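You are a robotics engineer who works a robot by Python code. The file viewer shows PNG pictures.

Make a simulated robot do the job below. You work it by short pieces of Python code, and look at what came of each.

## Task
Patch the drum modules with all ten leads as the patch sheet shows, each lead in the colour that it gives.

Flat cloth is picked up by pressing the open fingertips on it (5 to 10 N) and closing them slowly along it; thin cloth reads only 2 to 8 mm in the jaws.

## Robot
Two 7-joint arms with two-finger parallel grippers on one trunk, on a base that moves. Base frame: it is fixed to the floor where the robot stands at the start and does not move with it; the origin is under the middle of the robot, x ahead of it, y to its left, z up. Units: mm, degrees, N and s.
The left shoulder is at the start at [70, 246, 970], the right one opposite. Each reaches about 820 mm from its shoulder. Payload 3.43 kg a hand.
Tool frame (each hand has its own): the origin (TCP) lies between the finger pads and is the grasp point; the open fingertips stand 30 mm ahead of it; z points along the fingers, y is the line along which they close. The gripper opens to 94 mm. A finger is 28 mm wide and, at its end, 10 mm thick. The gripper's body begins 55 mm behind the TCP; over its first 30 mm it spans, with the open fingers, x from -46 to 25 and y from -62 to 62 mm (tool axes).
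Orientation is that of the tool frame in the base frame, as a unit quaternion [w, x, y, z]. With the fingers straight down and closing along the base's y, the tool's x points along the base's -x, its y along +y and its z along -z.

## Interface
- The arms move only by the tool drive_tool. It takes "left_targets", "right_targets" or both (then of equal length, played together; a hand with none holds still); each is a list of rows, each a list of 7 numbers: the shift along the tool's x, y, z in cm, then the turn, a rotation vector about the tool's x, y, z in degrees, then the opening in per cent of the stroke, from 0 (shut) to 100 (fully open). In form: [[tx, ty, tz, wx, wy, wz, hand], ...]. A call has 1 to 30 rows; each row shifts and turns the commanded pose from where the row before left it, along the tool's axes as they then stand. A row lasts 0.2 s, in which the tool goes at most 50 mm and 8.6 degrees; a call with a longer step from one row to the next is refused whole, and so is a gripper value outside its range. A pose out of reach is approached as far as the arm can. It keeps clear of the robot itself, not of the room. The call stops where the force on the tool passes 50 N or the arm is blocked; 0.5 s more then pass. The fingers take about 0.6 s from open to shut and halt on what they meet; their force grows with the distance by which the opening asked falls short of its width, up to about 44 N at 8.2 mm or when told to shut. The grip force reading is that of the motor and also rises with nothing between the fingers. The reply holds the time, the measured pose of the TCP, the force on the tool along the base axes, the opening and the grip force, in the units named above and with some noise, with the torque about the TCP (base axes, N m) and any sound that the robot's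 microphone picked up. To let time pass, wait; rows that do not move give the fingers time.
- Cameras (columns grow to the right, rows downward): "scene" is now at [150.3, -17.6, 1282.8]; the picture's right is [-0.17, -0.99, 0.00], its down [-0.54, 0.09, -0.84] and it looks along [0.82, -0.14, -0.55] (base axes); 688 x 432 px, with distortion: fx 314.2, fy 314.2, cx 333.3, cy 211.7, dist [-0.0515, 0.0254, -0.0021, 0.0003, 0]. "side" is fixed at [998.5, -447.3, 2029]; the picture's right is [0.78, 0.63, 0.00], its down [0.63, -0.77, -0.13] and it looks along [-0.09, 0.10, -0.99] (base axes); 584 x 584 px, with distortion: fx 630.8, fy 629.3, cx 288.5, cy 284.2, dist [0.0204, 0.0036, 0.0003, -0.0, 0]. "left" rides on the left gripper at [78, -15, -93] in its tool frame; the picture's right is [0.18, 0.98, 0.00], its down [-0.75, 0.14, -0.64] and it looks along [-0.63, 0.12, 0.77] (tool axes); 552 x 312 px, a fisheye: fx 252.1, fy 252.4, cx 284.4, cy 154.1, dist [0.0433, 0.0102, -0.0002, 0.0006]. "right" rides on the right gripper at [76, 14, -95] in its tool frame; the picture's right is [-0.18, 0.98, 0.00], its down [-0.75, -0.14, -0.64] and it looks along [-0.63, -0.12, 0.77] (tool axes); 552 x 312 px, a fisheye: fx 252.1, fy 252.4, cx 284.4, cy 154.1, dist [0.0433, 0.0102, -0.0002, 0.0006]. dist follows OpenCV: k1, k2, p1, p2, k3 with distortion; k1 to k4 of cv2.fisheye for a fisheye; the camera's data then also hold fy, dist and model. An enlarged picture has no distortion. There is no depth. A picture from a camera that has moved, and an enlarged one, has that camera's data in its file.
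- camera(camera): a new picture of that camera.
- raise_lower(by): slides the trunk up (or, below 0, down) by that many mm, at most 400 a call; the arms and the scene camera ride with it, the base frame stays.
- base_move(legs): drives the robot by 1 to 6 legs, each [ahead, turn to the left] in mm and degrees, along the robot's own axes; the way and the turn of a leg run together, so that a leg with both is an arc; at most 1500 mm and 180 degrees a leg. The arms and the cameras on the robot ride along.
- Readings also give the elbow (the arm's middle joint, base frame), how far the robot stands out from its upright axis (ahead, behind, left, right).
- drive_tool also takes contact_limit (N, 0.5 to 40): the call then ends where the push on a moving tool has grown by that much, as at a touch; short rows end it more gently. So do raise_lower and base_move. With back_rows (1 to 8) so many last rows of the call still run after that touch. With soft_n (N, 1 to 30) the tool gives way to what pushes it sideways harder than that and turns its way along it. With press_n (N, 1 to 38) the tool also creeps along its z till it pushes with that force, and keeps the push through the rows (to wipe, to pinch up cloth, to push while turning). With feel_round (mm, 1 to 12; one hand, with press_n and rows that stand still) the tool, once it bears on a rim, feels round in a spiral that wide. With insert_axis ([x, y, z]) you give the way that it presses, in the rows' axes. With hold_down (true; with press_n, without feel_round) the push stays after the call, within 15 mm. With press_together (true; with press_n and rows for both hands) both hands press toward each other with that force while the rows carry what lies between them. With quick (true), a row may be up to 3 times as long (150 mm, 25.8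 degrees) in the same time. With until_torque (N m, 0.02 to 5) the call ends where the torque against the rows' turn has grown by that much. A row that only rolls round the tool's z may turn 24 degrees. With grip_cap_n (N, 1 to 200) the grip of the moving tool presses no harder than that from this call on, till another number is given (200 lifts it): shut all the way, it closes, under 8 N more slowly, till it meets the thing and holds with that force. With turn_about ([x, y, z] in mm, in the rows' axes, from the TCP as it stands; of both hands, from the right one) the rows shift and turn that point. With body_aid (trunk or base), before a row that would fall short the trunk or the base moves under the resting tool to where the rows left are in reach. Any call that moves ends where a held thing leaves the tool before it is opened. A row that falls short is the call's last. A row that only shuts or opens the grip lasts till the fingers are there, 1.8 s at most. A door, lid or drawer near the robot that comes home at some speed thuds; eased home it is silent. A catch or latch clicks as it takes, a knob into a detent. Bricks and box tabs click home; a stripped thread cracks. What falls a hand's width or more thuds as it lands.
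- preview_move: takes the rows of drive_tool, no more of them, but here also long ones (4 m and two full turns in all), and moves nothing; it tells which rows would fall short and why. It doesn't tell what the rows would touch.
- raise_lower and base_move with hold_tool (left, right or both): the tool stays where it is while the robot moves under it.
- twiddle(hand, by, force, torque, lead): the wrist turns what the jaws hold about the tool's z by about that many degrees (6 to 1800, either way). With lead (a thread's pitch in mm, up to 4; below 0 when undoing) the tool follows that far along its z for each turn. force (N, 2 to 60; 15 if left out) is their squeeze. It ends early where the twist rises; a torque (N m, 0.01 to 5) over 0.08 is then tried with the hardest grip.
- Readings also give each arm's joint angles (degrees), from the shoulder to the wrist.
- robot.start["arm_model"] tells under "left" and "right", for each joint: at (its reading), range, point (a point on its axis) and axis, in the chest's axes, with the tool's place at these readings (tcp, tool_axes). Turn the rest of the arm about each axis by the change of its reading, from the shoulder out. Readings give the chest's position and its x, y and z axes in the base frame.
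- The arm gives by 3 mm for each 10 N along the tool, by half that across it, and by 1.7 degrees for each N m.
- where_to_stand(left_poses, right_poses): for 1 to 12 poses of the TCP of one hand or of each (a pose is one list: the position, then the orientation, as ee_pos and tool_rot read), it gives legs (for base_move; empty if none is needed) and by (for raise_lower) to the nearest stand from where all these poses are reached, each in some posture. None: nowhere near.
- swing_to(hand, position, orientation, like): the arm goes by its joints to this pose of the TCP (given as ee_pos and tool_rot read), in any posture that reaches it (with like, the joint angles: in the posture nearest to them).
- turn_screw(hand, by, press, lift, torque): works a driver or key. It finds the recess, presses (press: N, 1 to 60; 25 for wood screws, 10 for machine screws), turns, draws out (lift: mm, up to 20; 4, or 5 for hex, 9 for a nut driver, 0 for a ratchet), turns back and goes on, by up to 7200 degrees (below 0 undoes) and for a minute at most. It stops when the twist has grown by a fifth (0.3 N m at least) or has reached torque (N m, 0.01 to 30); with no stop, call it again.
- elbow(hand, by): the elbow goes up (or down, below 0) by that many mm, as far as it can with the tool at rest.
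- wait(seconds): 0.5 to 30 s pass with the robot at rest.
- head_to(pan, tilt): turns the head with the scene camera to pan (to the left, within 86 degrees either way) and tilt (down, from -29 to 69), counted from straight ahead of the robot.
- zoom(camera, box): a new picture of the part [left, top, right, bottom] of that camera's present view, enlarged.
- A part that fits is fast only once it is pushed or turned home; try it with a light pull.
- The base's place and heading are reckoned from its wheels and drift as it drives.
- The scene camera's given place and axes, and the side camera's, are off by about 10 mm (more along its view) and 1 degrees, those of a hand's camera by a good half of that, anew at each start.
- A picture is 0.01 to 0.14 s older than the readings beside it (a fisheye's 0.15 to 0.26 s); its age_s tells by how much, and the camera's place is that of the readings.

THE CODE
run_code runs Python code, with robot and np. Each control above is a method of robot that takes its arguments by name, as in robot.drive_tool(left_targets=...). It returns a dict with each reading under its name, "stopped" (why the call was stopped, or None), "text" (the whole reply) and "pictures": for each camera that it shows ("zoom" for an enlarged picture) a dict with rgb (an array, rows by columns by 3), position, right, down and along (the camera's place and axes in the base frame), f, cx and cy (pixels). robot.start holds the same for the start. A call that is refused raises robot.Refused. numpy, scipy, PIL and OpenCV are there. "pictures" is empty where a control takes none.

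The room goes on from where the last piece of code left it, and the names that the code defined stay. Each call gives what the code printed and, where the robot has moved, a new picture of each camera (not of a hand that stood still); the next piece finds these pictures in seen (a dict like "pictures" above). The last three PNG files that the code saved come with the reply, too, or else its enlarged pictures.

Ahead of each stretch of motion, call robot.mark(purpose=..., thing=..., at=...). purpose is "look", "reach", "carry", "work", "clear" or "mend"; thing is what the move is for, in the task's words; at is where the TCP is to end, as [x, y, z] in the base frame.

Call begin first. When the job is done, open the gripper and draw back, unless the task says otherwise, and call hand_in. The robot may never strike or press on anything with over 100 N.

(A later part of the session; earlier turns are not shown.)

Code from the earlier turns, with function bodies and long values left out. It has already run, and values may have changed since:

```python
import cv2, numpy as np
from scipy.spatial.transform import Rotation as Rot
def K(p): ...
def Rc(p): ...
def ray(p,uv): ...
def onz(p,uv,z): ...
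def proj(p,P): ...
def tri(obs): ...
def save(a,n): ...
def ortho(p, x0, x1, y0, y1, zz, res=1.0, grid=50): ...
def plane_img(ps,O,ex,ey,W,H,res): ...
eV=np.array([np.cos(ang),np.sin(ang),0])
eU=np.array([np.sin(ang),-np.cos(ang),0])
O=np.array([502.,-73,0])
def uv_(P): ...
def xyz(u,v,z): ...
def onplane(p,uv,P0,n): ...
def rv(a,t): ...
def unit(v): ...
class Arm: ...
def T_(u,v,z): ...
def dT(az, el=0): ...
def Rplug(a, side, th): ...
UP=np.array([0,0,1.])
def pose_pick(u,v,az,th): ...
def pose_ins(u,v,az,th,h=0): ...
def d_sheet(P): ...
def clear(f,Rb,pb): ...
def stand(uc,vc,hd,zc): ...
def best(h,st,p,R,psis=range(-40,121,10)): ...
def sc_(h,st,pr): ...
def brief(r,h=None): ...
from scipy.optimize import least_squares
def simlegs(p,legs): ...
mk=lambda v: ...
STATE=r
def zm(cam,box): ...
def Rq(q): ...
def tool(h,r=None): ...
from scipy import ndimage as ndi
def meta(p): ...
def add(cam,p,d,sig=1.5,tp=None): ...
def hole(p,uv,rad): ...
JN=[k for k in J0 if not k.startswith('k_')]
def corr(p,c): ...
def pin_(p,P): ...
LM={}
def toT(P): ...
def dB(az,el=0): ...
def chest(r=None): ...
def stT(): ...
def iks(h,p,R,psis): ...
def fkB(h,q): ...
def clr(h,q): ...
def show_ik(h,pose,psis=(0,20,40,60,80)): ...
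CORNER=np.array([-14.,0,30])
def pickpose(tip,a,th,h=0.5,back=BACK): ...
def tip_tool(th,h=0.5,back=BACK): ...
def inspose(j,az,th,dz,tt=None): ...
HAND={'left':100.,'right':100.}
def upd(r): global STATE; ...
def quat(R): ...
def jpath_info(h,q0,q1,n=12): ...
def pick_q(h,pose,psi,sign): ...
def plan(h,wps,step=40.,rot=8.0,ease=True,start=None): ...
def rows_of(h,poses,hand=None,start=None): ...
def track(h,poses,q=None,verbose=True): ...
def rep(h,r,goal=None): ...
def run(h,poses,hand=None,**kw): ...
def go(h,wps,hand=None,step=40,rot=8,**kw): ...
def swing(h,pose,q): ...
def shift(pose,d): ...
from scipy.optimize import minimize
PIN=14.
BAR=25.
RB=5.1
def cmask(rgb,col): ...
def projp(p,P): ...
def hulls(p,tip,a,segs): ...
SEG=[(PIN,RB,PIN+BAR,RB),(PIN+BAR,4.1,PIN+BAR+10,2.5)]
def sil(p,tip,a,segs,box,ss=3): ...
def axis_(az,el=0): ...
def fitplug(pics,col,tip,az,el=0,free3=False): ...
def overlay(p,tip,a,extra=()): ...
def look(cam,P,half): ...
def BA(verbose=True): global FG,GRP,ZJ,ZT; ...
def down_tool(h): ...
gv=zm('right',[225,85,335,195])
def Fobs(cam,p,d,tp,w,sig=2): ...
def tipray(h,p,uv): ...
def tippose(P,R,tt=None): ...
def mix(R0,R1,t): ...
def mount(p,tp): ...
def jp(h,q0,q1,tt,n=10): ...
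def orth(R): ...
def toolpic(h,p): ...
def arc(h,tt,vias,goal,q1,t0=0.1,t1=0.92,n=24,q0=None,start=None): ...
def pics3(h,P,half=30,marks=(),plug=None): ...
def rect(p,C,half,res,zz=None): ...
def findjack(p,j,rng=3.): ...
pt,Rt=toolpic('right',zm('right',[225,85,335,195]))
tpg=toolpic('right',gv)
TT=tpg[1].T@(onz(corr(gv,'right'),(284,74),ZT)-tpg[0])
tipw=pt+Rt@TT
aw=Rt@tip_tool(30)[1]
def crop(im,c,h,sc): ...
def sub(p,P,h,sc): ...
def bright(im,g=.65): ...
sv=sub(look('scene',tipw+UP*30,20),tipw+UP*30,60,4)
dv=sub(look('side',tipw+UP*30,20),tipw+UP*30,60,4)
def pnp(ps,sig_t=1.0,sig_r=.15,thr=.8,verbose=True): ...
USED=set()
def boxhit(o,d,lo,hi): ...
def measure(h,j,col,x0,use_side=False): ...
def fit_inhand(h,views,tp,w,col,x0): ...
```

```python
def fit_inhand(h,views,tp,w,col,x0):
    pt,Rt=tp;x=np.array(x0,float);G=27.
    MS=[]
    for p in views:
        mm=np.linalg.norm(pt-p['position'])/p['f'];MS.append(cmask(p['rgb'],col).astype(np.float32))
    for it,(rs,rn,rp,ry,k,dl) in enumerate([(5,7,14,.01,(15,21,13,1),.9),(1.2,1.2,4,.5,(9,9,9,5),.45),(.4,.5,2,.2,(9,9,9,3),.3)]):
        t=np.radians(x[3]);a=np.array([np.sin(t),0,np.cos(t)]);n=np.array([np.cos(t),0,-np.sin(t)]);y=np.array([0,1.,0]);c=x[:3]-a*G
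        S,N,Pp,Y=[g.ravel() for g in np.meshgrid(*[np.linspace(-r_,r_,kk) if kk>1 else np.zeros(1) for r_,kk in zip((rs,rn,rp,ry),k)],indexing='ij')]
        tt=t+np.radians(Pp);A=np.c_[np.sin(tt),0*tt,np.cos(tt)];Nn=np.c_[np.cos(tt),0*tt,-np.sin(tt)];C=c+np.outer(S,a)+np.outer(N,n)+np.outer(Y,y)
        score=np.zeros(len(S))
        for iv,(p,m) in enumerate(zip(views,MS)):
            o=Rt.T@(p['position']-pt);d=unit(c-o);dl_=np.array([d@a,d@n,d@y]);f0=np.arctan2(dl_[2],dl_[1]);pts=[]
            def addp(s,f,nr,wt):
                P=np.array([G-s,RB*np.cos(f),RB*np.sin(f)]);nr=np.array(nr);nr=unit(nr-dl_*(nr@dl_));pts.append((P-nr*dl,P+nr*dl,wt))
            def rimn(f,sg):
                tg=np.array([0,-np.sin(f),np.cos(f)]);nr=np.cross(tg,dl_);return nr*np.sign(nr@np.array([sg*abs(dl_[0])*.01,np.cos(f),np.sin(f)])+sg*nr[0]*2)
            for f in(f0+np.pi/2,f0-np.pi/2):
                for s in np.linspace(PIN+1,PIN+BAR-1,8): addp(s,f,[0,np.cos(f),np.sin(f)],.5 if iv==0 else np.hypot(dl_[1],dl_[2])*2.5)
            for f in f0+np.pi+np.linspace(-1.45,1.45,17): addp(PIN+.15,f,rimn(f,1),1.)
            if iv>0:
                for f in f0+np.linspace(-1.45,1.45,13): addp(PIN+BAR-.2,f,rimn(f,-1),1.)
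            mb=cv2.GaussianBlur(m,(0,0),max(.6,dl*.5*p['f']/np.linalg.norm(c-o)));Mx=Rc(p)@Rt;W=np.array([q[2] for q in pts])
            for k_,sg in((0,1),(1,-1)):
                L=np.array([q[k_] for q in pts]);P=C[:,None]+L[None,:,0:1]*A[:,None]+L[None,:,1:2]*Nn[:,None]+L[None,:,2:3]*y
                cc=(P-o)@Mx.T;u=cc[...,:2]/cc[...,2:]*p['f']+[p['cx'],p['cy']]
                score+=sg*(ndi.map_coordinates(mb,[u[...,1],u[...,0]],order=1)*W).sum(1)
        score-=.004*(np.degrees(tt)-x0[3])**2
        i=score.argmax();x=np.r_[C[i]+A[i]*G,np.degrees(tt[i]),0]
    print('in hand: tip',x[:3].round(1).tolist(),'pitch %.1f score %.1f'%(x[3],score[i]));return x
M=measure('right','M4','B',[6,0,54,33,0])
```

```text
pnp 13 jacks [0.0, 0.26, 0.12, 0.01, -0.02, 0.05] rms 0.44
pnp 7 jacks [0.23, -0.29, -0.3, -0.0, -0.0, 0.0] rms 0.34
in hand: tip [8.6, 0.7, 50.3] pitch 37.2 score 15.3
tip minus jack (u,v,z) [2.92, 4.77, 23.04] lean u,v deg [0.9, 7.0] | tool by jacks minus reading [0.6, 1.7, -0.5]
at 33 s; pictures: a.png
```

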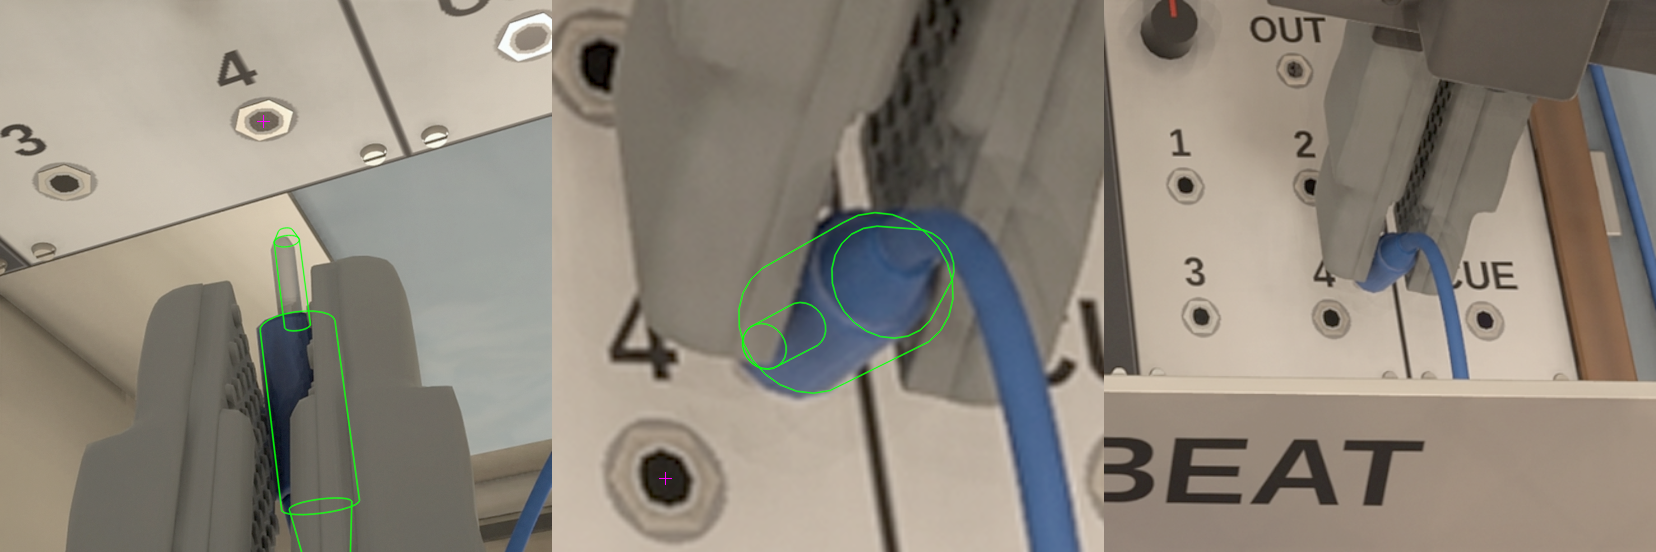

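```python
def draw_fingers(im,p,tp,w):
    for s in(1,-1):
        P=np.array([[13.7,s*(w/2+.6),5],[13.7,s*(w/2+.6),30],[-13.7,s*(w/2+.6),30],[-13.7,s*(w/2+.6),5]])@tp[1].T+tp[0]
        cv2.polylines(im,[np.round(projp(p,P)*16).astype(np.int32)],False,(255,255,0),1,cv2.LINE_AA,4)
    return im
s2_=sub(M['sv'],M['tip']+UP*22,60,5);dv=sub(look('side',M['tip']+UP*30,20),M['tip']+UP*22,60,5)
save(bright(np.hstack([draw_fingers(s2_['rgb'].copy(),s2_,M['tp'],8.4),draw_fingers(overlay(dv,M['tip'],M['a']),dv,M['tp'],8.4),np.pad(draw_fingers(M['hv']['rgb'].copy(),M['hv'],M['tp'],8.4),((0,48),(0,0),(0,0)))])),'a.png')
print(s2_['f']/np.linalg.norm(M['tip']+UP*22-s2_['position']),uv_(s2_['position']))
```

```text
14.251154200217991 [ 304.06806302  121.96741036 1531.7400199 ]
at 33 s; pictures: a.png
```

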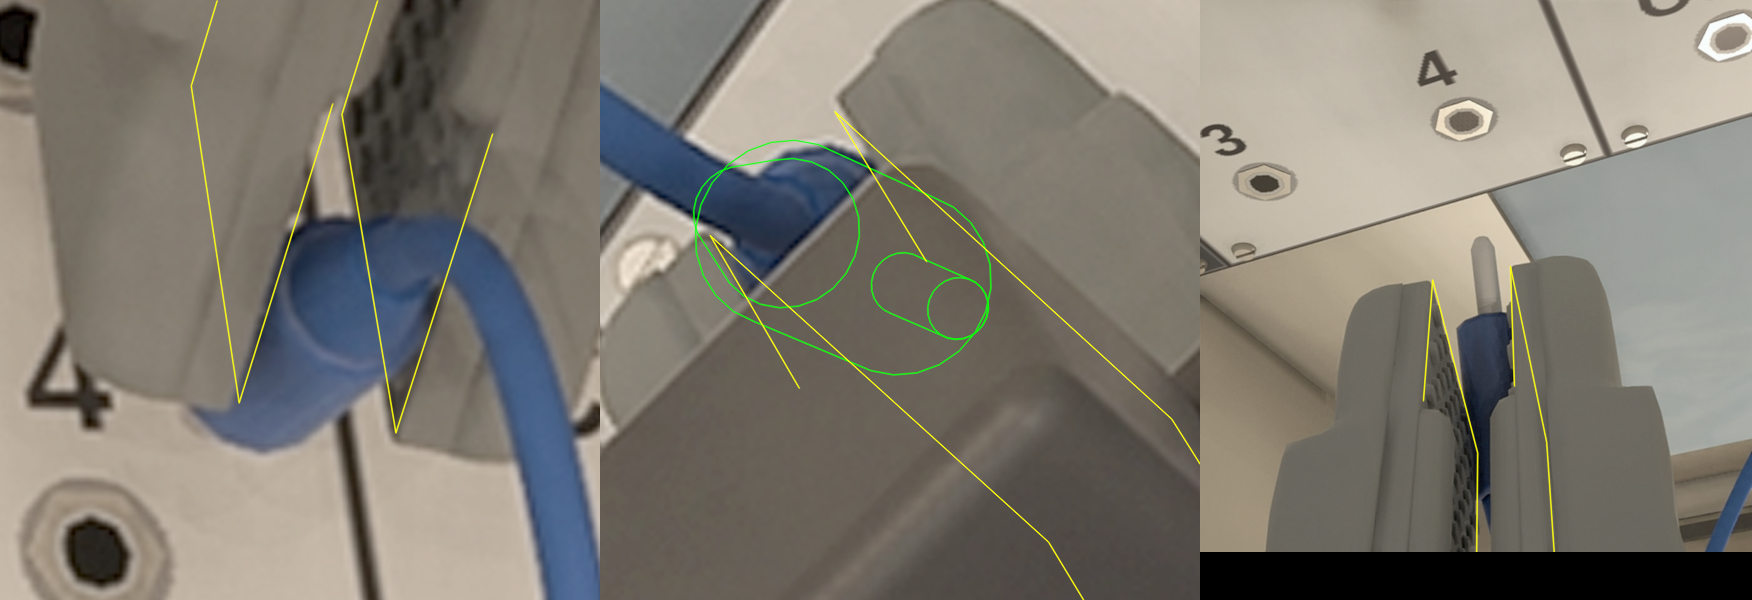

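```python
def circ(p,tip,a,s,r,n=90):
    e1=unit(np.cross(a,[.3,.5,.8]));e2=np.cross(a,e1);t=np.linspace(0,2*np.pi,n,endpoint=False);return projp(p,tip-a*s+r*(np.outer(np.cos(t),e1)+np.outer(np.sin(t),e2))).astype(np.float32)
def sd_(poly,pts): return np.array([cv2.pointPolygonTest(poly.reshape(-1,1,2),(float(x),float(y)),True) for x,y in pts])
def hullb(p,tip,a,r): return cv2.convexHull(np.r_[circ(p,tip,a,PIN,r),circ(p,tip,a,PIN+BAR,r)]).reshape(-1,2)
def resid(v):
    pt,Rt=M['tp'];tip=pt+Rt@v[:3];a=Rt@unit([np.sin(np.radians(v[3])),np.sin(np.radians(v[4])),np.cos(np.radians(v[3]))]);r=v[5]
    return np.r_[sd_(hullb(s2_,tip,a,r),[(192,410),(215,435),(245,448),(268,450),(290,440),(345,408),(380,380),(305,228),(335,217)])/3,
      sd_(circ(s2_,tip,a,PIN+BAR,r-.2),[(290,255),(286,290),(300,330),(330,360),(365,368)])/3,
      (projp(s2_,tip-a*(PIN+BAR+10))[0]-[402,258])/6,(projp(M['hv'],tip)[0]-[284,237])/1,sd_(hullb(M['hv'],tip,a,r),[(285,313),(258,327),(262,380)])/1.5,
      sd_(hullb(dv,tip,a,r),[(175,165),(200,150),(235,147),(270,160)])/6,v[1]/.5,v[4]/1]
s=least_squares(resid,[6,0,54,33,0,5.1],diff_step=None,jac='3-point',x_scale=[1,1,1,3,3,.3],method='trf',**{})
def lsq(f,x0,eps):
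    x=np.array(x0,float)
    for i in range(12):
        r0=f(x);J=np.array([(f(x+e)-f(x-e))/2/e.sum() for e in np.diag(eps)]).T;x=x-.8*np.linalg.lstsq(J,r0,rcond=None)[0]
    return x,np.sqrt(np.diag(np.linalg.inv(J.T@J)))
v,sdv=lsq(resid,[6,0,54,33,0,5.1],[.1,.1,.1,.3,.3,.05]);print(v.round(2),sdv.round(2),resid(v).round(1))
pt,Rt=M['tp'];tipw=pt+Rt@v[:3];aw=Rt@unit([np.sin(np.radians(v[3])),np.sin(np.radians(v[4])),np.cos(np.radians(v[3]))])
print((uv_(tipw)-uv_(LM['M4'])).round(2))
save(bright(np.hstack([overlay(s2_,tipw,aw),overlay(dv,tipw,aw),np.pad(overlay(M['hv'],tipw,aw),((0,48),(0,0),(0,0)))])),'a.png')
```

```text
[ 7.2  -0.   51.63 33.29  0.28  4.61] [0.13 0.11 0.18 0.3  0.23 0.07] [-1.  -0.8 -0.   0.4  2.1 -0.3 -0.1 -0.   0.3  0.4  0.7  0.1 -0.8 -0.2
 -0.5  0.  -2.  -0.7 -0.3 -0.8 -1.2  1.6  0.5 -0.5 -0.4 -0.   0.3]
[ 1.91  3.03 22.62]
at 33 s; pictures: a.png
```

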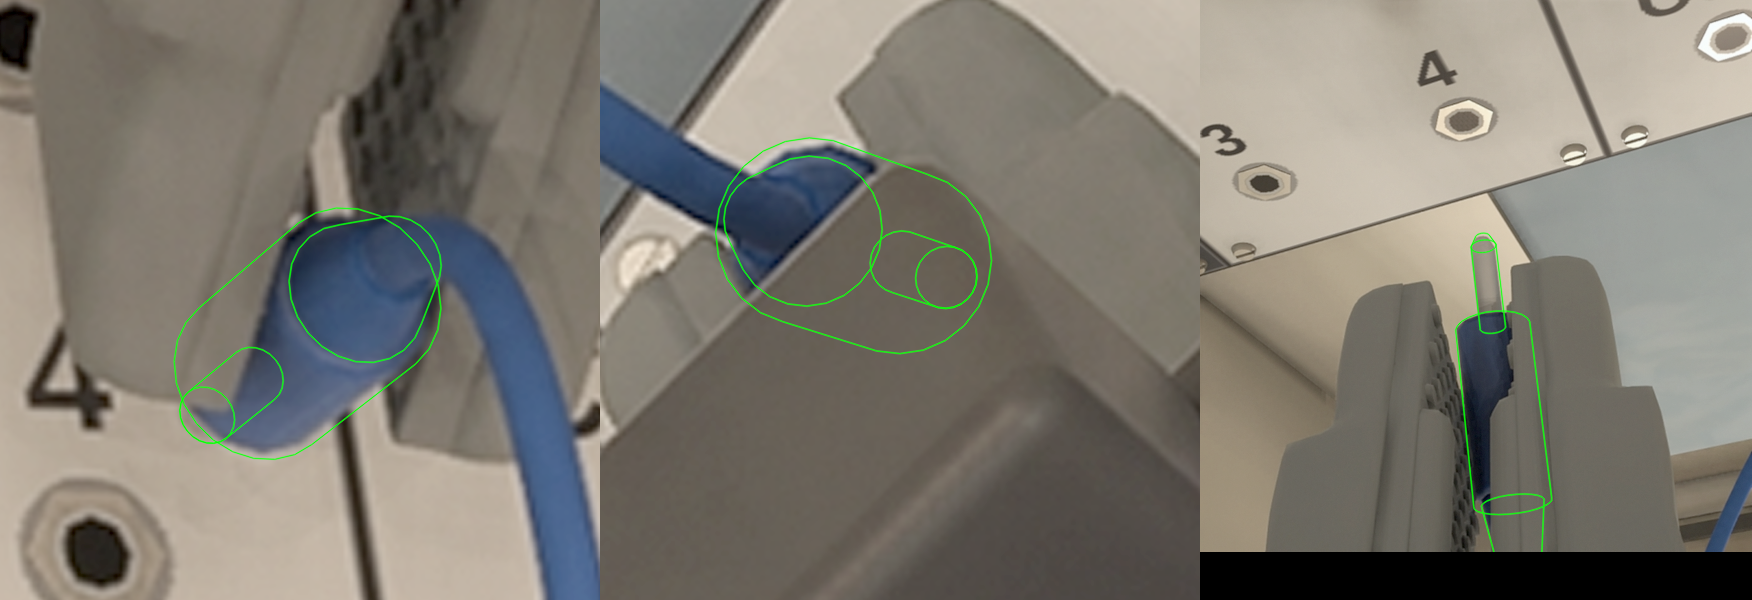

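```python
import inspect
RB=4.8
xa=fit_inhand('right',[M['hv'],M['sv']],M['tp'],8.4,'B',[6,0,54,33,0])
def align(h,M,x,j,dz):
    """pose (in the frame of the readings' commanded pose) that puts the pin upright, dz above jack j"""
    pt,Rt=M['tp'];a=Rt@unit([np.sin(np.radians(x[3])),np.sin(np.radians(x[4])),np.cos(np.radians(x[3]))])
    w=np.cross(a,-UP);R1=Rot.from_rotvec(w).as_matrix()@Rt
    return LM[j]+UP*dz-R1@np.array(x[:3]),R1
def relrun(h,start,wps,hand=None,step=10,rot=5,still=0,**kw):
    ps=plan(h,wps,step,rot,start=start);ps+=[ps[-1]]*still;rows=rows_of(h,ps,hand,start=start)
    r=upd(robot.drive_tool(**{h+'_targets':rows},**kw));HAND[h]=rows[-1][6];rep(h,r);return r
X=np.array([7.2,0,51.6,33.3,0.])
g=align('right',M,X,'M4',3)
r=relrun('right',M['tp'],[shift(g,UP*8),g],step=8)
def remeasure(h,j,x,show=True):
    cx=[225,85,335,195] if h=='right' else [232,75,342,185]
    near=zm(h,[cx[0]-5,cx[1]-35,cx[2]+5,cx[3]-25]);wide=zm(h,[130,0,430,200])
    c=pnp([corr(near,h),corr(wide,h)],verbose=False);hv=corr(corr(near,h),c)
    R_=orth(Rc(hv).T@Rc(corr(near,h))); p0,R0=toolpic(h,near);tp=(hv['position']+R_@(p0-corr(near,h)['position']),R_@R0)
    tipw=tp[0]+tp[1]@np.array(x[:3]);a=tp[1]@unit([np.sin(np.radians(x[3])),np.sin(np.radians(x[4])),np.cos(np.radians(x[3]))])
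    print('tip minus jack',(uv_(tipw)-uv_(LM[j])).round(2).tolist(),'lean',np.degrees([a@eU,a@eV]).round(1).tolist(),'| by jacks minus reading',(uv_(tp[0])-uv_(tool(h)[0])).round(1).tolist())
    if show:
        q=sub(hv,tipw-a*12,138,2);save(bright(np.hstack([q['rgb'],overlay(q,tipw,a,[LM[j]])])),'a.png')
    return dict(x=x,tip=tipw,a=a,tp=tp,hv=hv)
M2=remeasure('right','M4',X)
```

```text
in hand: tip [7.8, -0.0, 50.8] pitch 34.3 score 17.4
right uvz [493.1, 308.6, 895.2] F [0.0, 0.3, 0.2] w 8.4 grip 44.4 q [97, 49, 47, 114, 91, 79, 38] psi 66 clr 115 | stopped: None ["right joints allow a turn about the tool's z of: [130.0, -210.0]"]
tip minus jack [0.58, 0.82, 3.36] lean [0.3, -0.0] | by jacks minus reading [1.5, 1.0, 1.0]
at 35 s; pictures: scene, right, side, a.png
```

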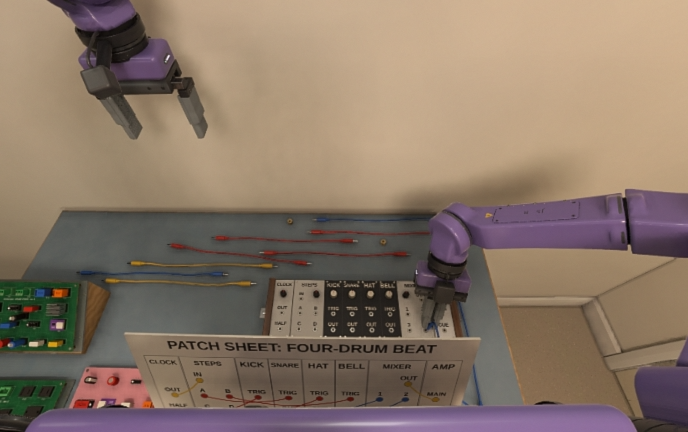

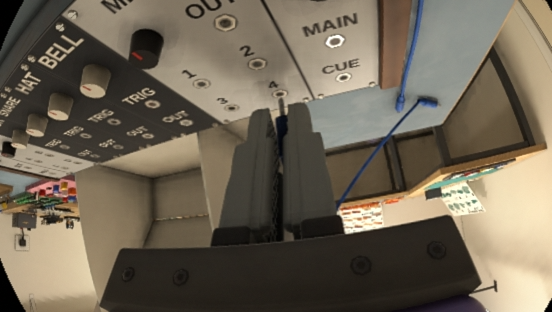

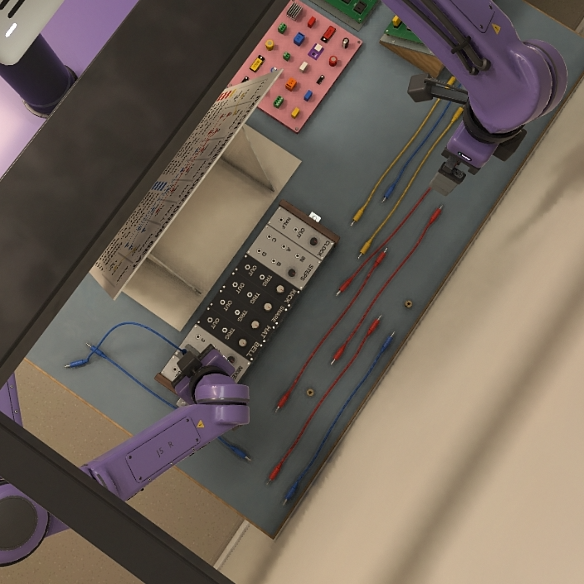

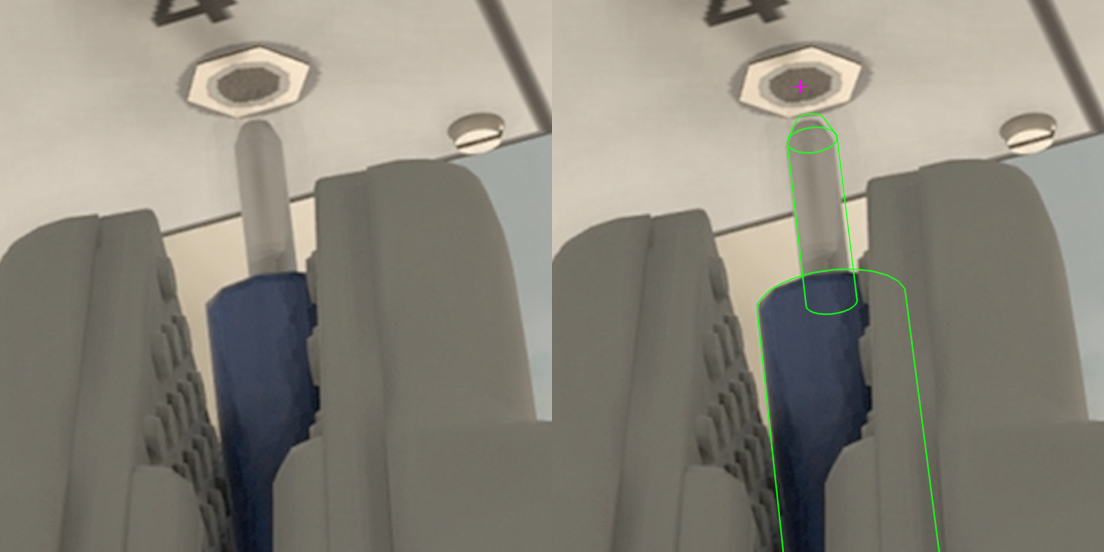

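```python
robot.mark(purpose='work',thing='blue plug into MIXER 4',at=(g[0]-UP*17).round().tolist())
X=np.array([7.4,0,51.3,33.6,0.])
g=align('right',M2,X,'M4',1.5)
r=relrun('right',M2['tp'],[g,shift(g,-UP*11)],step=2,contact_limit=5)
M2=remeasure('right','M4',X)
```

```text
right uvz [493.1, 307.1, 883.5] F [-0.1, 0.2, 5.2] w 8.4 grip 44.0 q [95, 49, 47, 112, 91, 77, 37] psi 66 clr 115 | stopped: None ["right joints allow a turn about the tool's z of: [130.0, -200.0]"]
tip minus jack [0.18, 0.28, -8.35] lean [-0.2, 0.2] | by jacks minus reading [1.6, 1.7, 0.8]
at 37 s; pictures: scene, right, side, a.png
```

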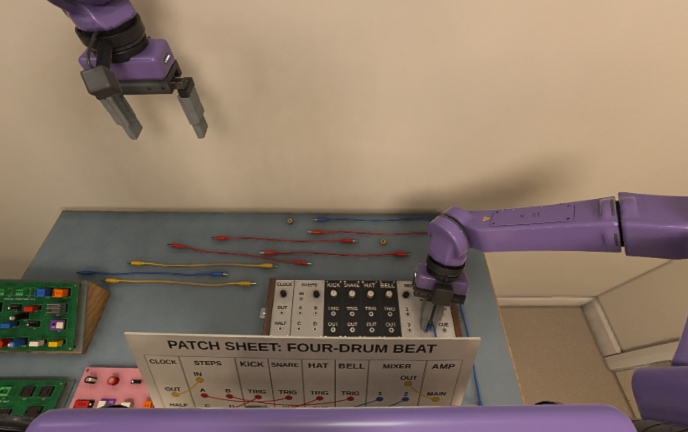

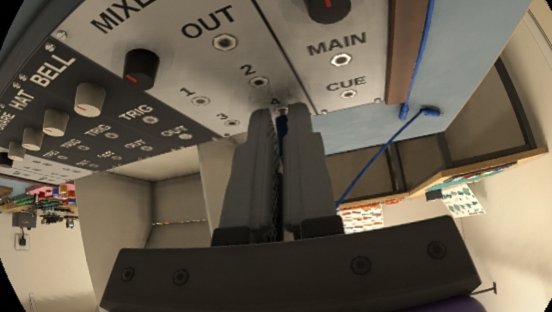

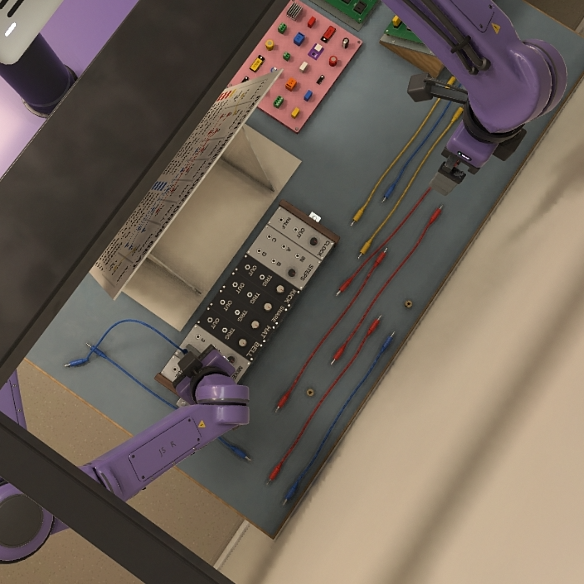

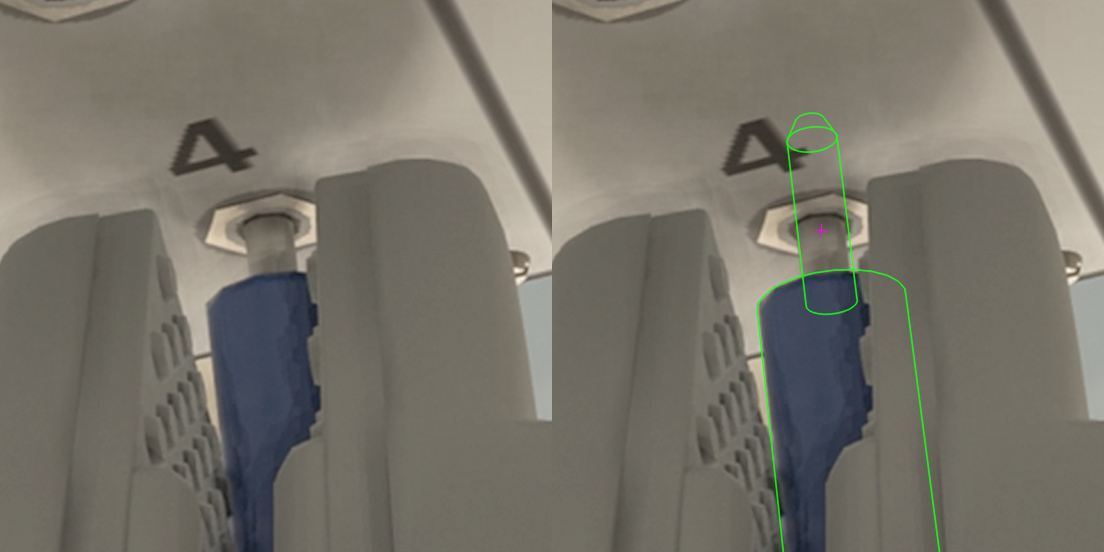

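```python
r=upd(robot.drive_tool(right_targets=[[0,0,0,0,0,0,0]]*5,press_n=14,insert_axis=down_tool('right')));rep('right',r);print(r['right_wrist_torque'])
M2=remeasure('right','M4',X)
```

```text
right uvz [494.6, 307.4, 880.6] F [0.0, -1.3, 7.2] w 8.4 grip 43.9 q [94, 48, 47, 112, 91, 77, 37] psi 65 clr 114 | stopped: None ["right joints allow a turn about the tool's z of: [130.0, -200.0]", 'heard: snap']
[-0.01, 0.19, 0.05]
tip minus jack [0.17, 0.09, -12.68] lean [-0.1, -0.0] | by jacks minus reading [-0.1, 1.4, -0.7]
at 42 s; pictures: scene, right, side, a.png
```

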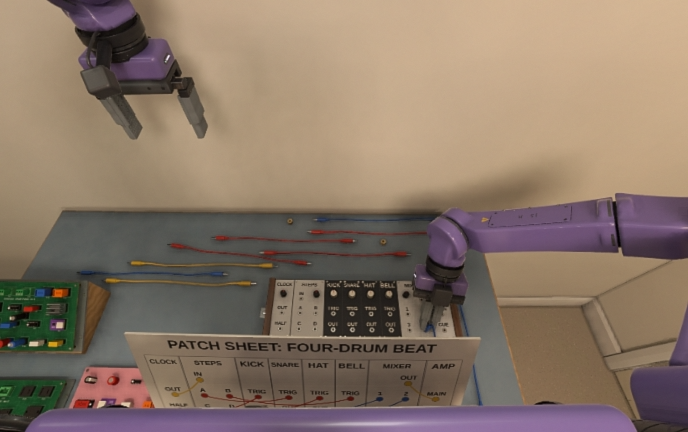

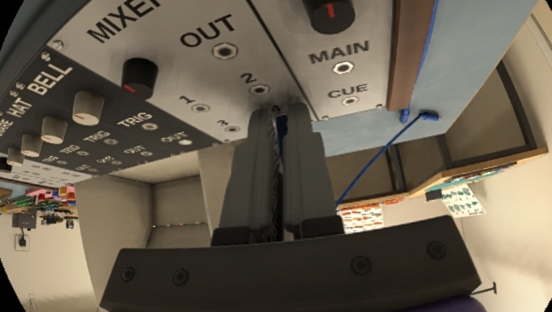

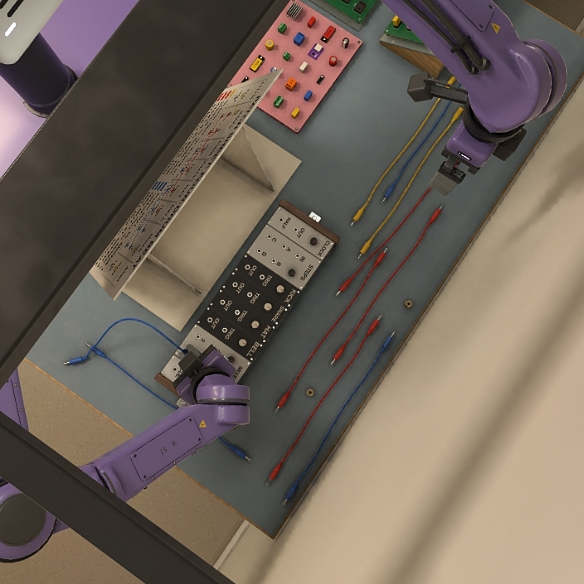

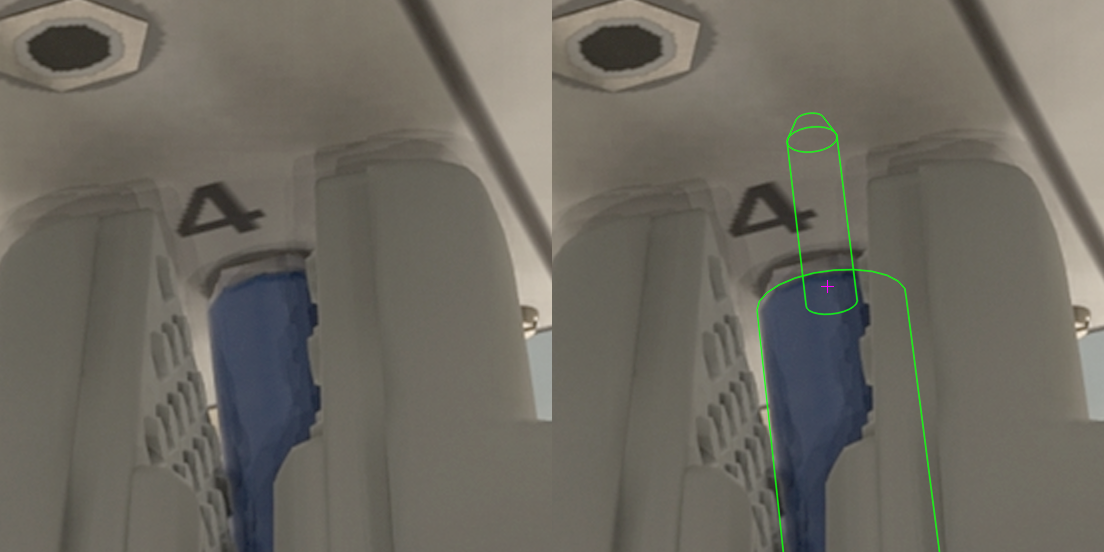

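```python
r=relrun('right',M2['tp'],[shift(M2['tp'],-UP*3.0)],step=1.5,still=2);print(r['right_wrist_torque'])
M3_=remeasure('right','M4',X)
```

```text
right uvz [493.5, 308.7, 878.7] F [0.1, -2.2, 12.6] w 8.4 grip 43.8 q [94, 48, 47, 111, 91, 77, 37] psi 65 clr 114 | stopped: None ["right joints allow a turn about the tool's z of: [130.0, -200.0]"]
[-0.08, 0.18, -0.01]
tip minus jack [0.22, 0.14, -13.67] lean [-0.0, 0.0] | by jacks minus reading [1.0, 0.1, 0.2]
at 47 s; pictures: scene, side, a.png
```

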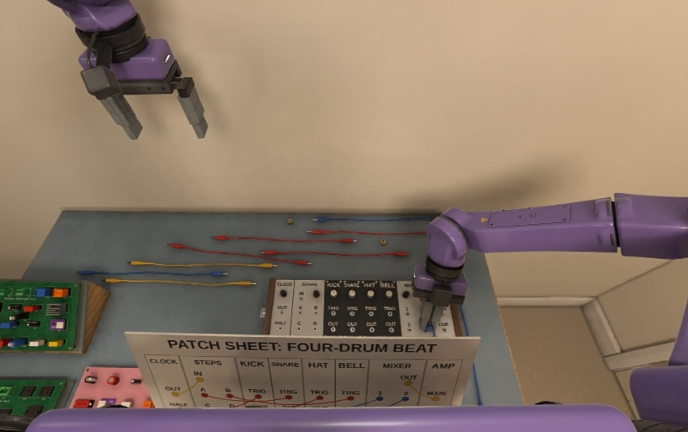

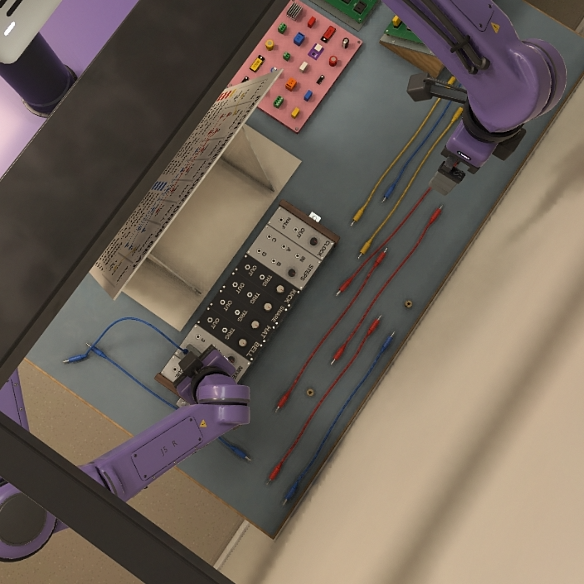

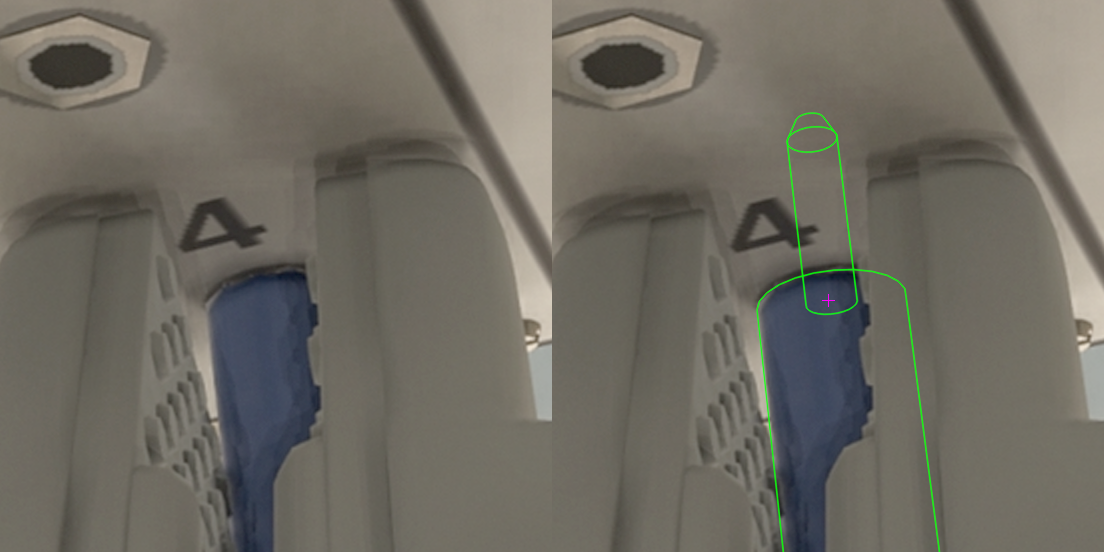

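```python
USED.add('M4')
def topview(u0,u1,v0,v1,zz=805,res=.5,cam='side',name='a.png',grid=50,marks=()):
    C=xyz((u0+u1)/2,(v0+v1)/2,zz);p=look(cam,C,np.hypot(u1-u0,v1-v0)/2*(1 if cam=='side' else .9))
    U,V=np.meshgrid(np.arange(u0,u1,res),np.arange(v1,v0,-res));P=O+U.ravel()[:,None]*eU+V.ravel()[:,None]*eV+UP*zz;u=projp(p,P).astype(np.float32)
    im=bright(cv2.remap(p['rgb'],u[:,0].reshape(U.shape),u[:,1].reshape(U.shape),cv2.INTER_CUBIC),.8)
    for uu in range(int(np.ceil(u0/grid))*grid,int(u1),grid):
        cv2.putText(im,str(uu),(int((uu-u0)/res)-12,12),0,.4,(255,255,0),1)
        for vv in range(int(np.ceil(v0/grid))*grid,int(v1),grid): cv2.circle(im,(int((uu-u0)/res),int((v1-vv)/res)),1,(0,255,255),-1)
    for vv in range(int(np.ceil(v0/grid))*grid,int(v1),grid): cv2.putText(im,str(vv),(2,int((v1-vv)/res)+4),0,.4,(255,255,0),1)
    if name: save(im,name)
    return im
topview(440,700,40,320,res=.4);None
```

```text
at 50 s; pictures: a.png
```

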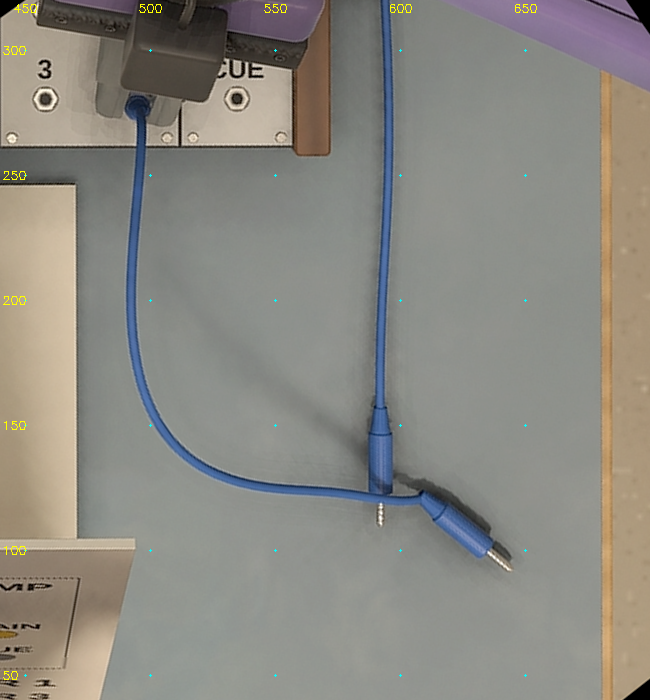

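```python
RB=5.0;ZT=805.5;ZTAB=800.5;BACK=19.5
def pickpose(tip,a,th,h=0.,back=None):
    back=BACK if back is None else back
    a=unit([a[0],a[1],0]);R=Rplug(a,UP,th);c=np.array([tip[0],tip[1],ZTAB+h])-a*(PIN+back);return c-R@CORNER,R
def pick_yaw(tip,az,az_hand,th,back=None):
    back=BACK if back is None else back
    piv=tip-dB(az)*(PIN+back+1);return pickpose(piv+dB(az_hand)*(PIN+back+1),dB(az_hand),th,0,back)
def findplug(col,u,v,az,cams=('side',),free3=False,el=0,half=40,z0=None):
    P=xyz(u,v,ZT if z0 is None else z0);vs=[look(c,P-dB(az)*22,half) for c in cams];tip,az,el=fitplug(vs,col,P,az,el,free3)
    ims=[]
    for p in vs:
        c=tip-dB(az,el)*24;hpx=int(38*p['f']/np.linalg.norm(c-p['position']));q=sub(p,c,hpx,200/hpx);ims.append(bright(overlay(q,tip,dB(az,el)),.8)[:398,:398])
    save(np.hstack(ims),'a.png');return tip,az,el
# hand shape as points, for clearance checks
def _box(lo,hi,n=(3,5,3)): return np.array(np.meshgrid(*[np.linspace(a,b,k) for a,b,k in zip(lo,hi,n)])).reshape(3,-1).T
def handpts(h,w):
    t=np.linspace(0,2*np.pi,16,endpoint=False);ring=lambda r,z:np.c_[r*np.cos(t),r*np.sin(t),np.full(16,z)]
    return dict(fing=np.r_[_box([-14,w/2,5],[14,w/2+10,30],(3,2,4)),_box([-14,-w/2-10,5],[14,-w/2,30],(3,2,4)),_box([-14,w/2,-55],[14,w/2+15,5],(2,2,7)),_box([-14,-w/2-15,-55],[14,-w/2,5],(2,2,7))],
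      body=np.r_[_box([-25,-60,-100],[25,60,-55],(3,9,4)),_box([-46,-20,-95],[-25,20,-55],(2,4,4))],wrist=np.r_[ring(46,-105),ring(46,-130),ring(50,-160),ring(56,-190),ring(40,-230)],
      cam=_box([-22,-22,-22],[22,22,22],(3,3,3))+[88,15 if h=='right' else -15,-105])
KNOBS=[(182,362),(256,362),(295,362),(336,362),(377,362),(417,362),(456,362),(530,362)]
def boxd(P,lo,hi): return np.linalg.norm(np.maximum(0,np.maximum(np.array(lo)-P,P-np.array(hi))),axis=1)
def cyl(P,c,r,z1): return np.hypot(np.maximum(0,np.hypot(P[:,0]-c[0],P[:,1]-c[1])-r),np.maximum(0,P[:,2]-z1))
def handclear(h,poses,w=22,skip=(),verbose=True):
    out={}
    for i,(p,R) in enumerate(poses):
        for nm,L in handpts(h,w).items():
            Pw=p+L@R.T;P=uv_(Pw)
            ob={'case':boxd(P,[145,264,700],[567,402,848]).min(),'knob':min(cyl(P,c,7.5,863).min() for c in KNOBS),'sheet':d_sheet(toT(Pw)).min(),'wall':(622-P[:,1]).min(),
                'gusset':min(np.hypot(np.abs(P[:,0]-uu),np.maximum(0,(P[:,1]-245)*.95+(P[:,2]-800)*.31)).min() for uu in(135,385)),
                'collet':min(cyl(P,c,7,815).min() for c in((170.5,582),(421,521.5))),'board':boxd(P,[-480,190,700],[-255,350,930]).min()}
            if nm!='fing': ob['table']=(P[:,2]-ZTAB).min()
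            for j in USED:
                if j not in skip: ob[j]=cyl(P,uv_(LM[j])[:2],5.2,882).min()
            for k,d in ob.items():
                if d<out.get((nm,k),(1e9,))[0]: out[(nm,k)]=(d,i)
    res=sorted([(round(d),k[0],k[1],i) for k,(d,i) in out.items() if d<30])
    if verbose: print('hand clearance (mm, part, thing, row):',res)
    return res
tipB,azB,_=findplug('B',645,91,132)
pk=pick_yaw(tipB,azB,158,30);handclear('right',[pk])
pre=shift(pk,UP*55);show_ik('right',pre,(30,45,60))
```

```text
plug B tip [642.2, 89.0, 805.5] az 129.6 el 0.0 misfit 0.084
hand clearance (mm, part, thing, row): [(10, 'wrist', 'M4', 0), (12, 'wrist', 'case', 0), (15, 'body', 'table', 0)]
  psi 30 [103, 29, 11, 125, -40, -71, 52] clear 89
  psi 30 [103, 29, 11, 125, 100, 71, -167] clear 89
  psi 45 [99, 43, 19, 125, -46, -85, 63] clear 89
  psi 45 [99, 43, 19, 125, 84, 85, -167] clear 89
  psi 60 [89, 56, 32, 125, -49, -101, 73] clear 89
  psi 60 [89, 56, 32, 125, 69, 101, -170] clear 89
at 53 s; pictures: a.png
```

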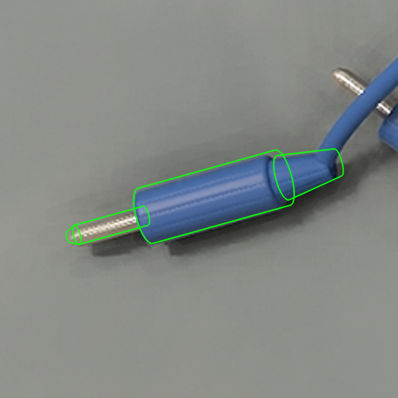

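```python
def release(h,wps_rel=None,wid=19,wid2=None,back=45,up=20):
    p,R=tool(h);F=STATE[h+'_force'][2];d=R.T@(UP*max(0,F)*.27)/10
    rows=[[float(d[0]),float(d[1]),float(d[2]),0,0,0,0],[0,0,0,0,0,0,wid]]
    wps=[(p-R[:,2]*back*.5+UP*up*.3,R),(p-R[:,2]*back+UP*up,R)]+(wps_rel or [])
    ps=plan(h,wps,step=30,rot=8.2);hs=np.full(len(ps),float(wid))
    if wid2: hs[2:]=wid2
    rows+=rows_of(h,ps,hs)
    for i in range(0,len(rows),30):
        r=upd(robot.drive_tool(**{h+'_targets':rows[i:i+30]}))
        if r['stopped']: break
    HAND[h]=rows[-1][6];rep(h,r,ps[-1]);return r
p,R=tool('right')
robot.mark(purpose='clear',thing='blue plug in MIXER 4',at=(p-R[:,2]*60+UP*40).round().tolist())
r=release('right',wid2=26,back=60,up=40)
topview(400,700,40,340,res=.4,name='b.png')
tipB,azB,_=findplug('B',642,89,130)
```

```text
right uvz [499.4, 338.8, 967.1] F [0.1, 0.1, 0.6] w 24.4 grip 0.0 q [107, 52, 49, 114, 94, 90, 31] psi 67 clr 117 err [0.0, -2.6, -1.6] 0.2deg | stopped: None ["right joints allow a turn about the tool's z of: [140.0, -200.0]"]
plug B tip [640.8, 87.0, 805.5] az 128.1 el 0.0 misfit 0.094
at 56 s; pictures: scene, right, side, b.png, a.png
```

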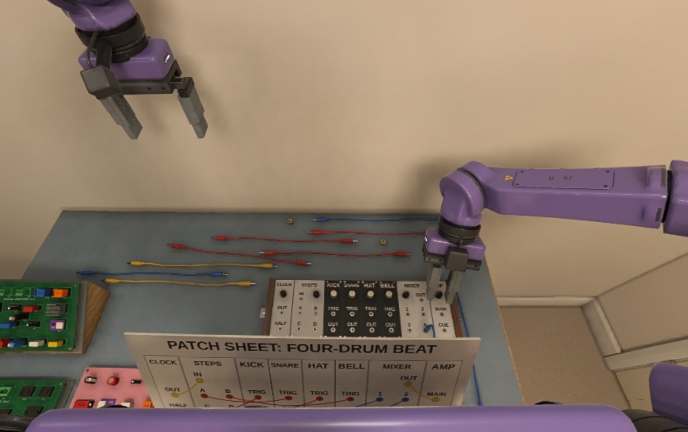

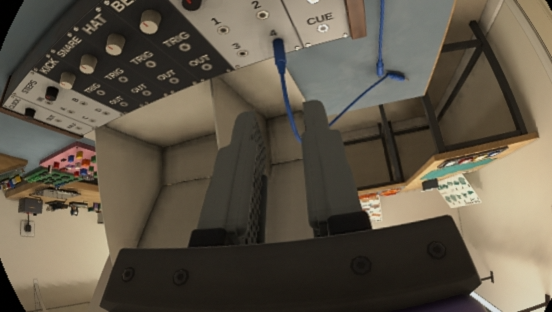

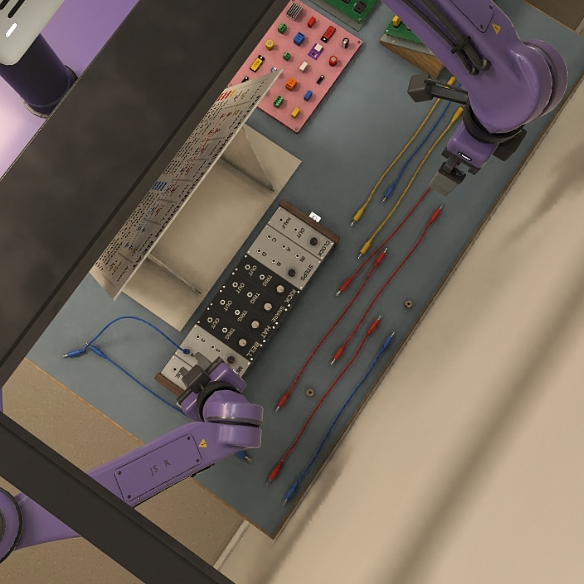

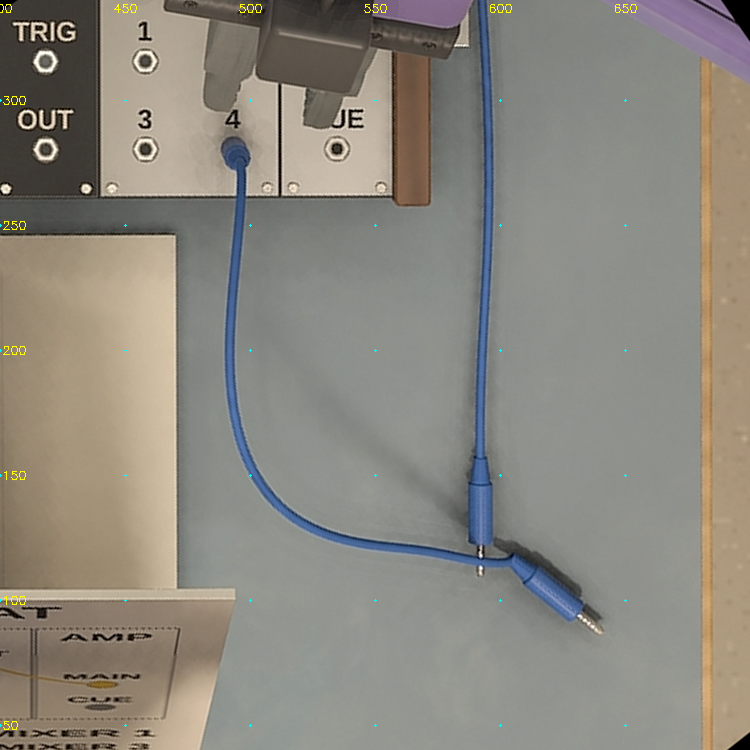

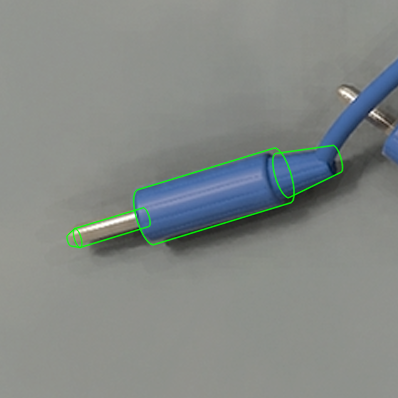

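```python
tipB,azB,elB=findplug('B',641,87,128,cams=('side','right'),free3=True,el=-5)
hv_=look('right',xyz(530,200,860),130);save(bright(hv_['rgb'],.8),'b.png')
```

```text
plug B tip [637.5, 81.7, 801.9] az 130.1 el -2.5 misfit 0.090
Traceback (most recent call last):
  File "code52", line 3, in <module>
    hv_=look('right',xyz(530,200,860),130);save(bright(hv_['rgb'],.8),'b.png')
  File "code28", line 45, in look
    return corr(zm(cam,[u[0]-hw,u[1]-hw*asp,u[0]+hw,u[1]+hw*asp]),cam)
                ~~^^^^^^^^^^^^^^^^^^^^^^^^^^^^^^^^^^^^^^^^^^^^^^^
  File "code20", line 3, in zm
    def zm(cam,box): return robot.zoom(camera=cam,box=[float(x) for x in box])['pictures']['zoom']
                            ~~~~~~~~~~^^^^^^^^^^^^^^^^^^^^^^^^^^^^^^^^^^^^^^^^
Refused: -24.226276919582418 is not a number from 0 to 312
at 61 s; pictures: a.png
```

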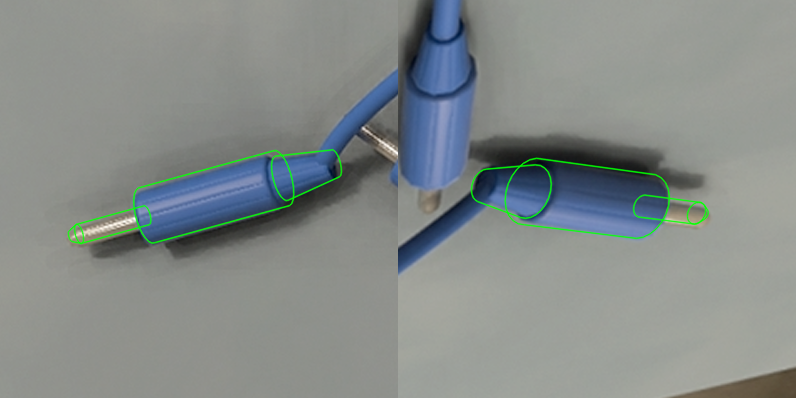

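```python
ZT=803.8
def look(cam,P,half):
    base=robot.camera(camera=cam)['pictures'][cam];pc=corr(base,cam);u=proj(pc,P);d=np.linalg.norm(P-pc['position']);H_,W_=base['rgb'].shape[:2];hw=max(half/d*base['f'],W_/13)
    asp=H_/W_ if cam=='scene' else 1;b=[max(0,u[0]-hw),max(0,u[1]-hw*asp),min(W_,u[0]+hw),min(H_,u[1]+hw*asp)]
    return corr(zm(cam,b),cam)
tipB,azB,_=findplug('B',638,82,130)
r=upd(robot.wait(seconds=4))
tipB,azB,_=findplug('B',*uv_(tipB)[:2],azB)
hv_=look('right',xyz(530,200,860),130);save(bright(hv_['rgb'],.8),'b.png')
for azh in(140,150,158,165):
    for th in(30,35):
        pk=pick_yaw(tipB,azB,azh,th);print(azh,th,handclear('right',[pk],verbose=False),[q.round().astype(int).tolist()[4:] for ps,q in iks('right',*pk,[35]) if q[0]>0])
```

```text
plug B tip [633.9, 77.1, 803.8] az 129.0 el 0.0 misfit 0.092
plug B tip [628.8, 70.5, 803.8] az 129.6 el 0.0 misfit 0.091
140 30 [(15, 'body', 'table', 0), (15, 'wrist', 'M4', 0), (28, 'wrist', 'case', 0)] [[-49, -67, 58], [94, 67, -159]]
140 35 [(23, 'body', 'table', 0), (26, 'wrist', 'M4', 0)] [[-57, -62, 61], [89, 62, -153]]
150 30 [(8, 'wrist', 'M4', 0), (15, 'body', 'table', 0), (21, 'wrist', 'case', 0)] [[-47, -68, 57], [95, 68, -161]]
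150 35 [(19, 'wrist', 'M4', 0), (23, 'body', 'table', 0)] [[-55, -63, 59], [91, 63, -155]]
158 30 [(11, 'wrist', 'M4', 0), (15, 'body', 'table', 0), (17, 'wrist', 'case', 0)] [[-46, -69, 56], [96, 69, -162]]
158 35 [(23, 'body', 'table', 0), (23, 'wrist', 'M4', 0)] [[-53, -64, 58], [92, 64, -156]]
165 30 [(15, 'body', 'table', 0), (16, 'wrist', 'case', 0), (19, 'wrist', 'M4', 0)] [[-44, -69, 55], [98, 69, -163]]
165 35 [(23, 'body', 'table', 0)] [[-52, -64, 58], [94, 64, -157]]
at 69 s; pictures: scene, side, a.png, b.png
```

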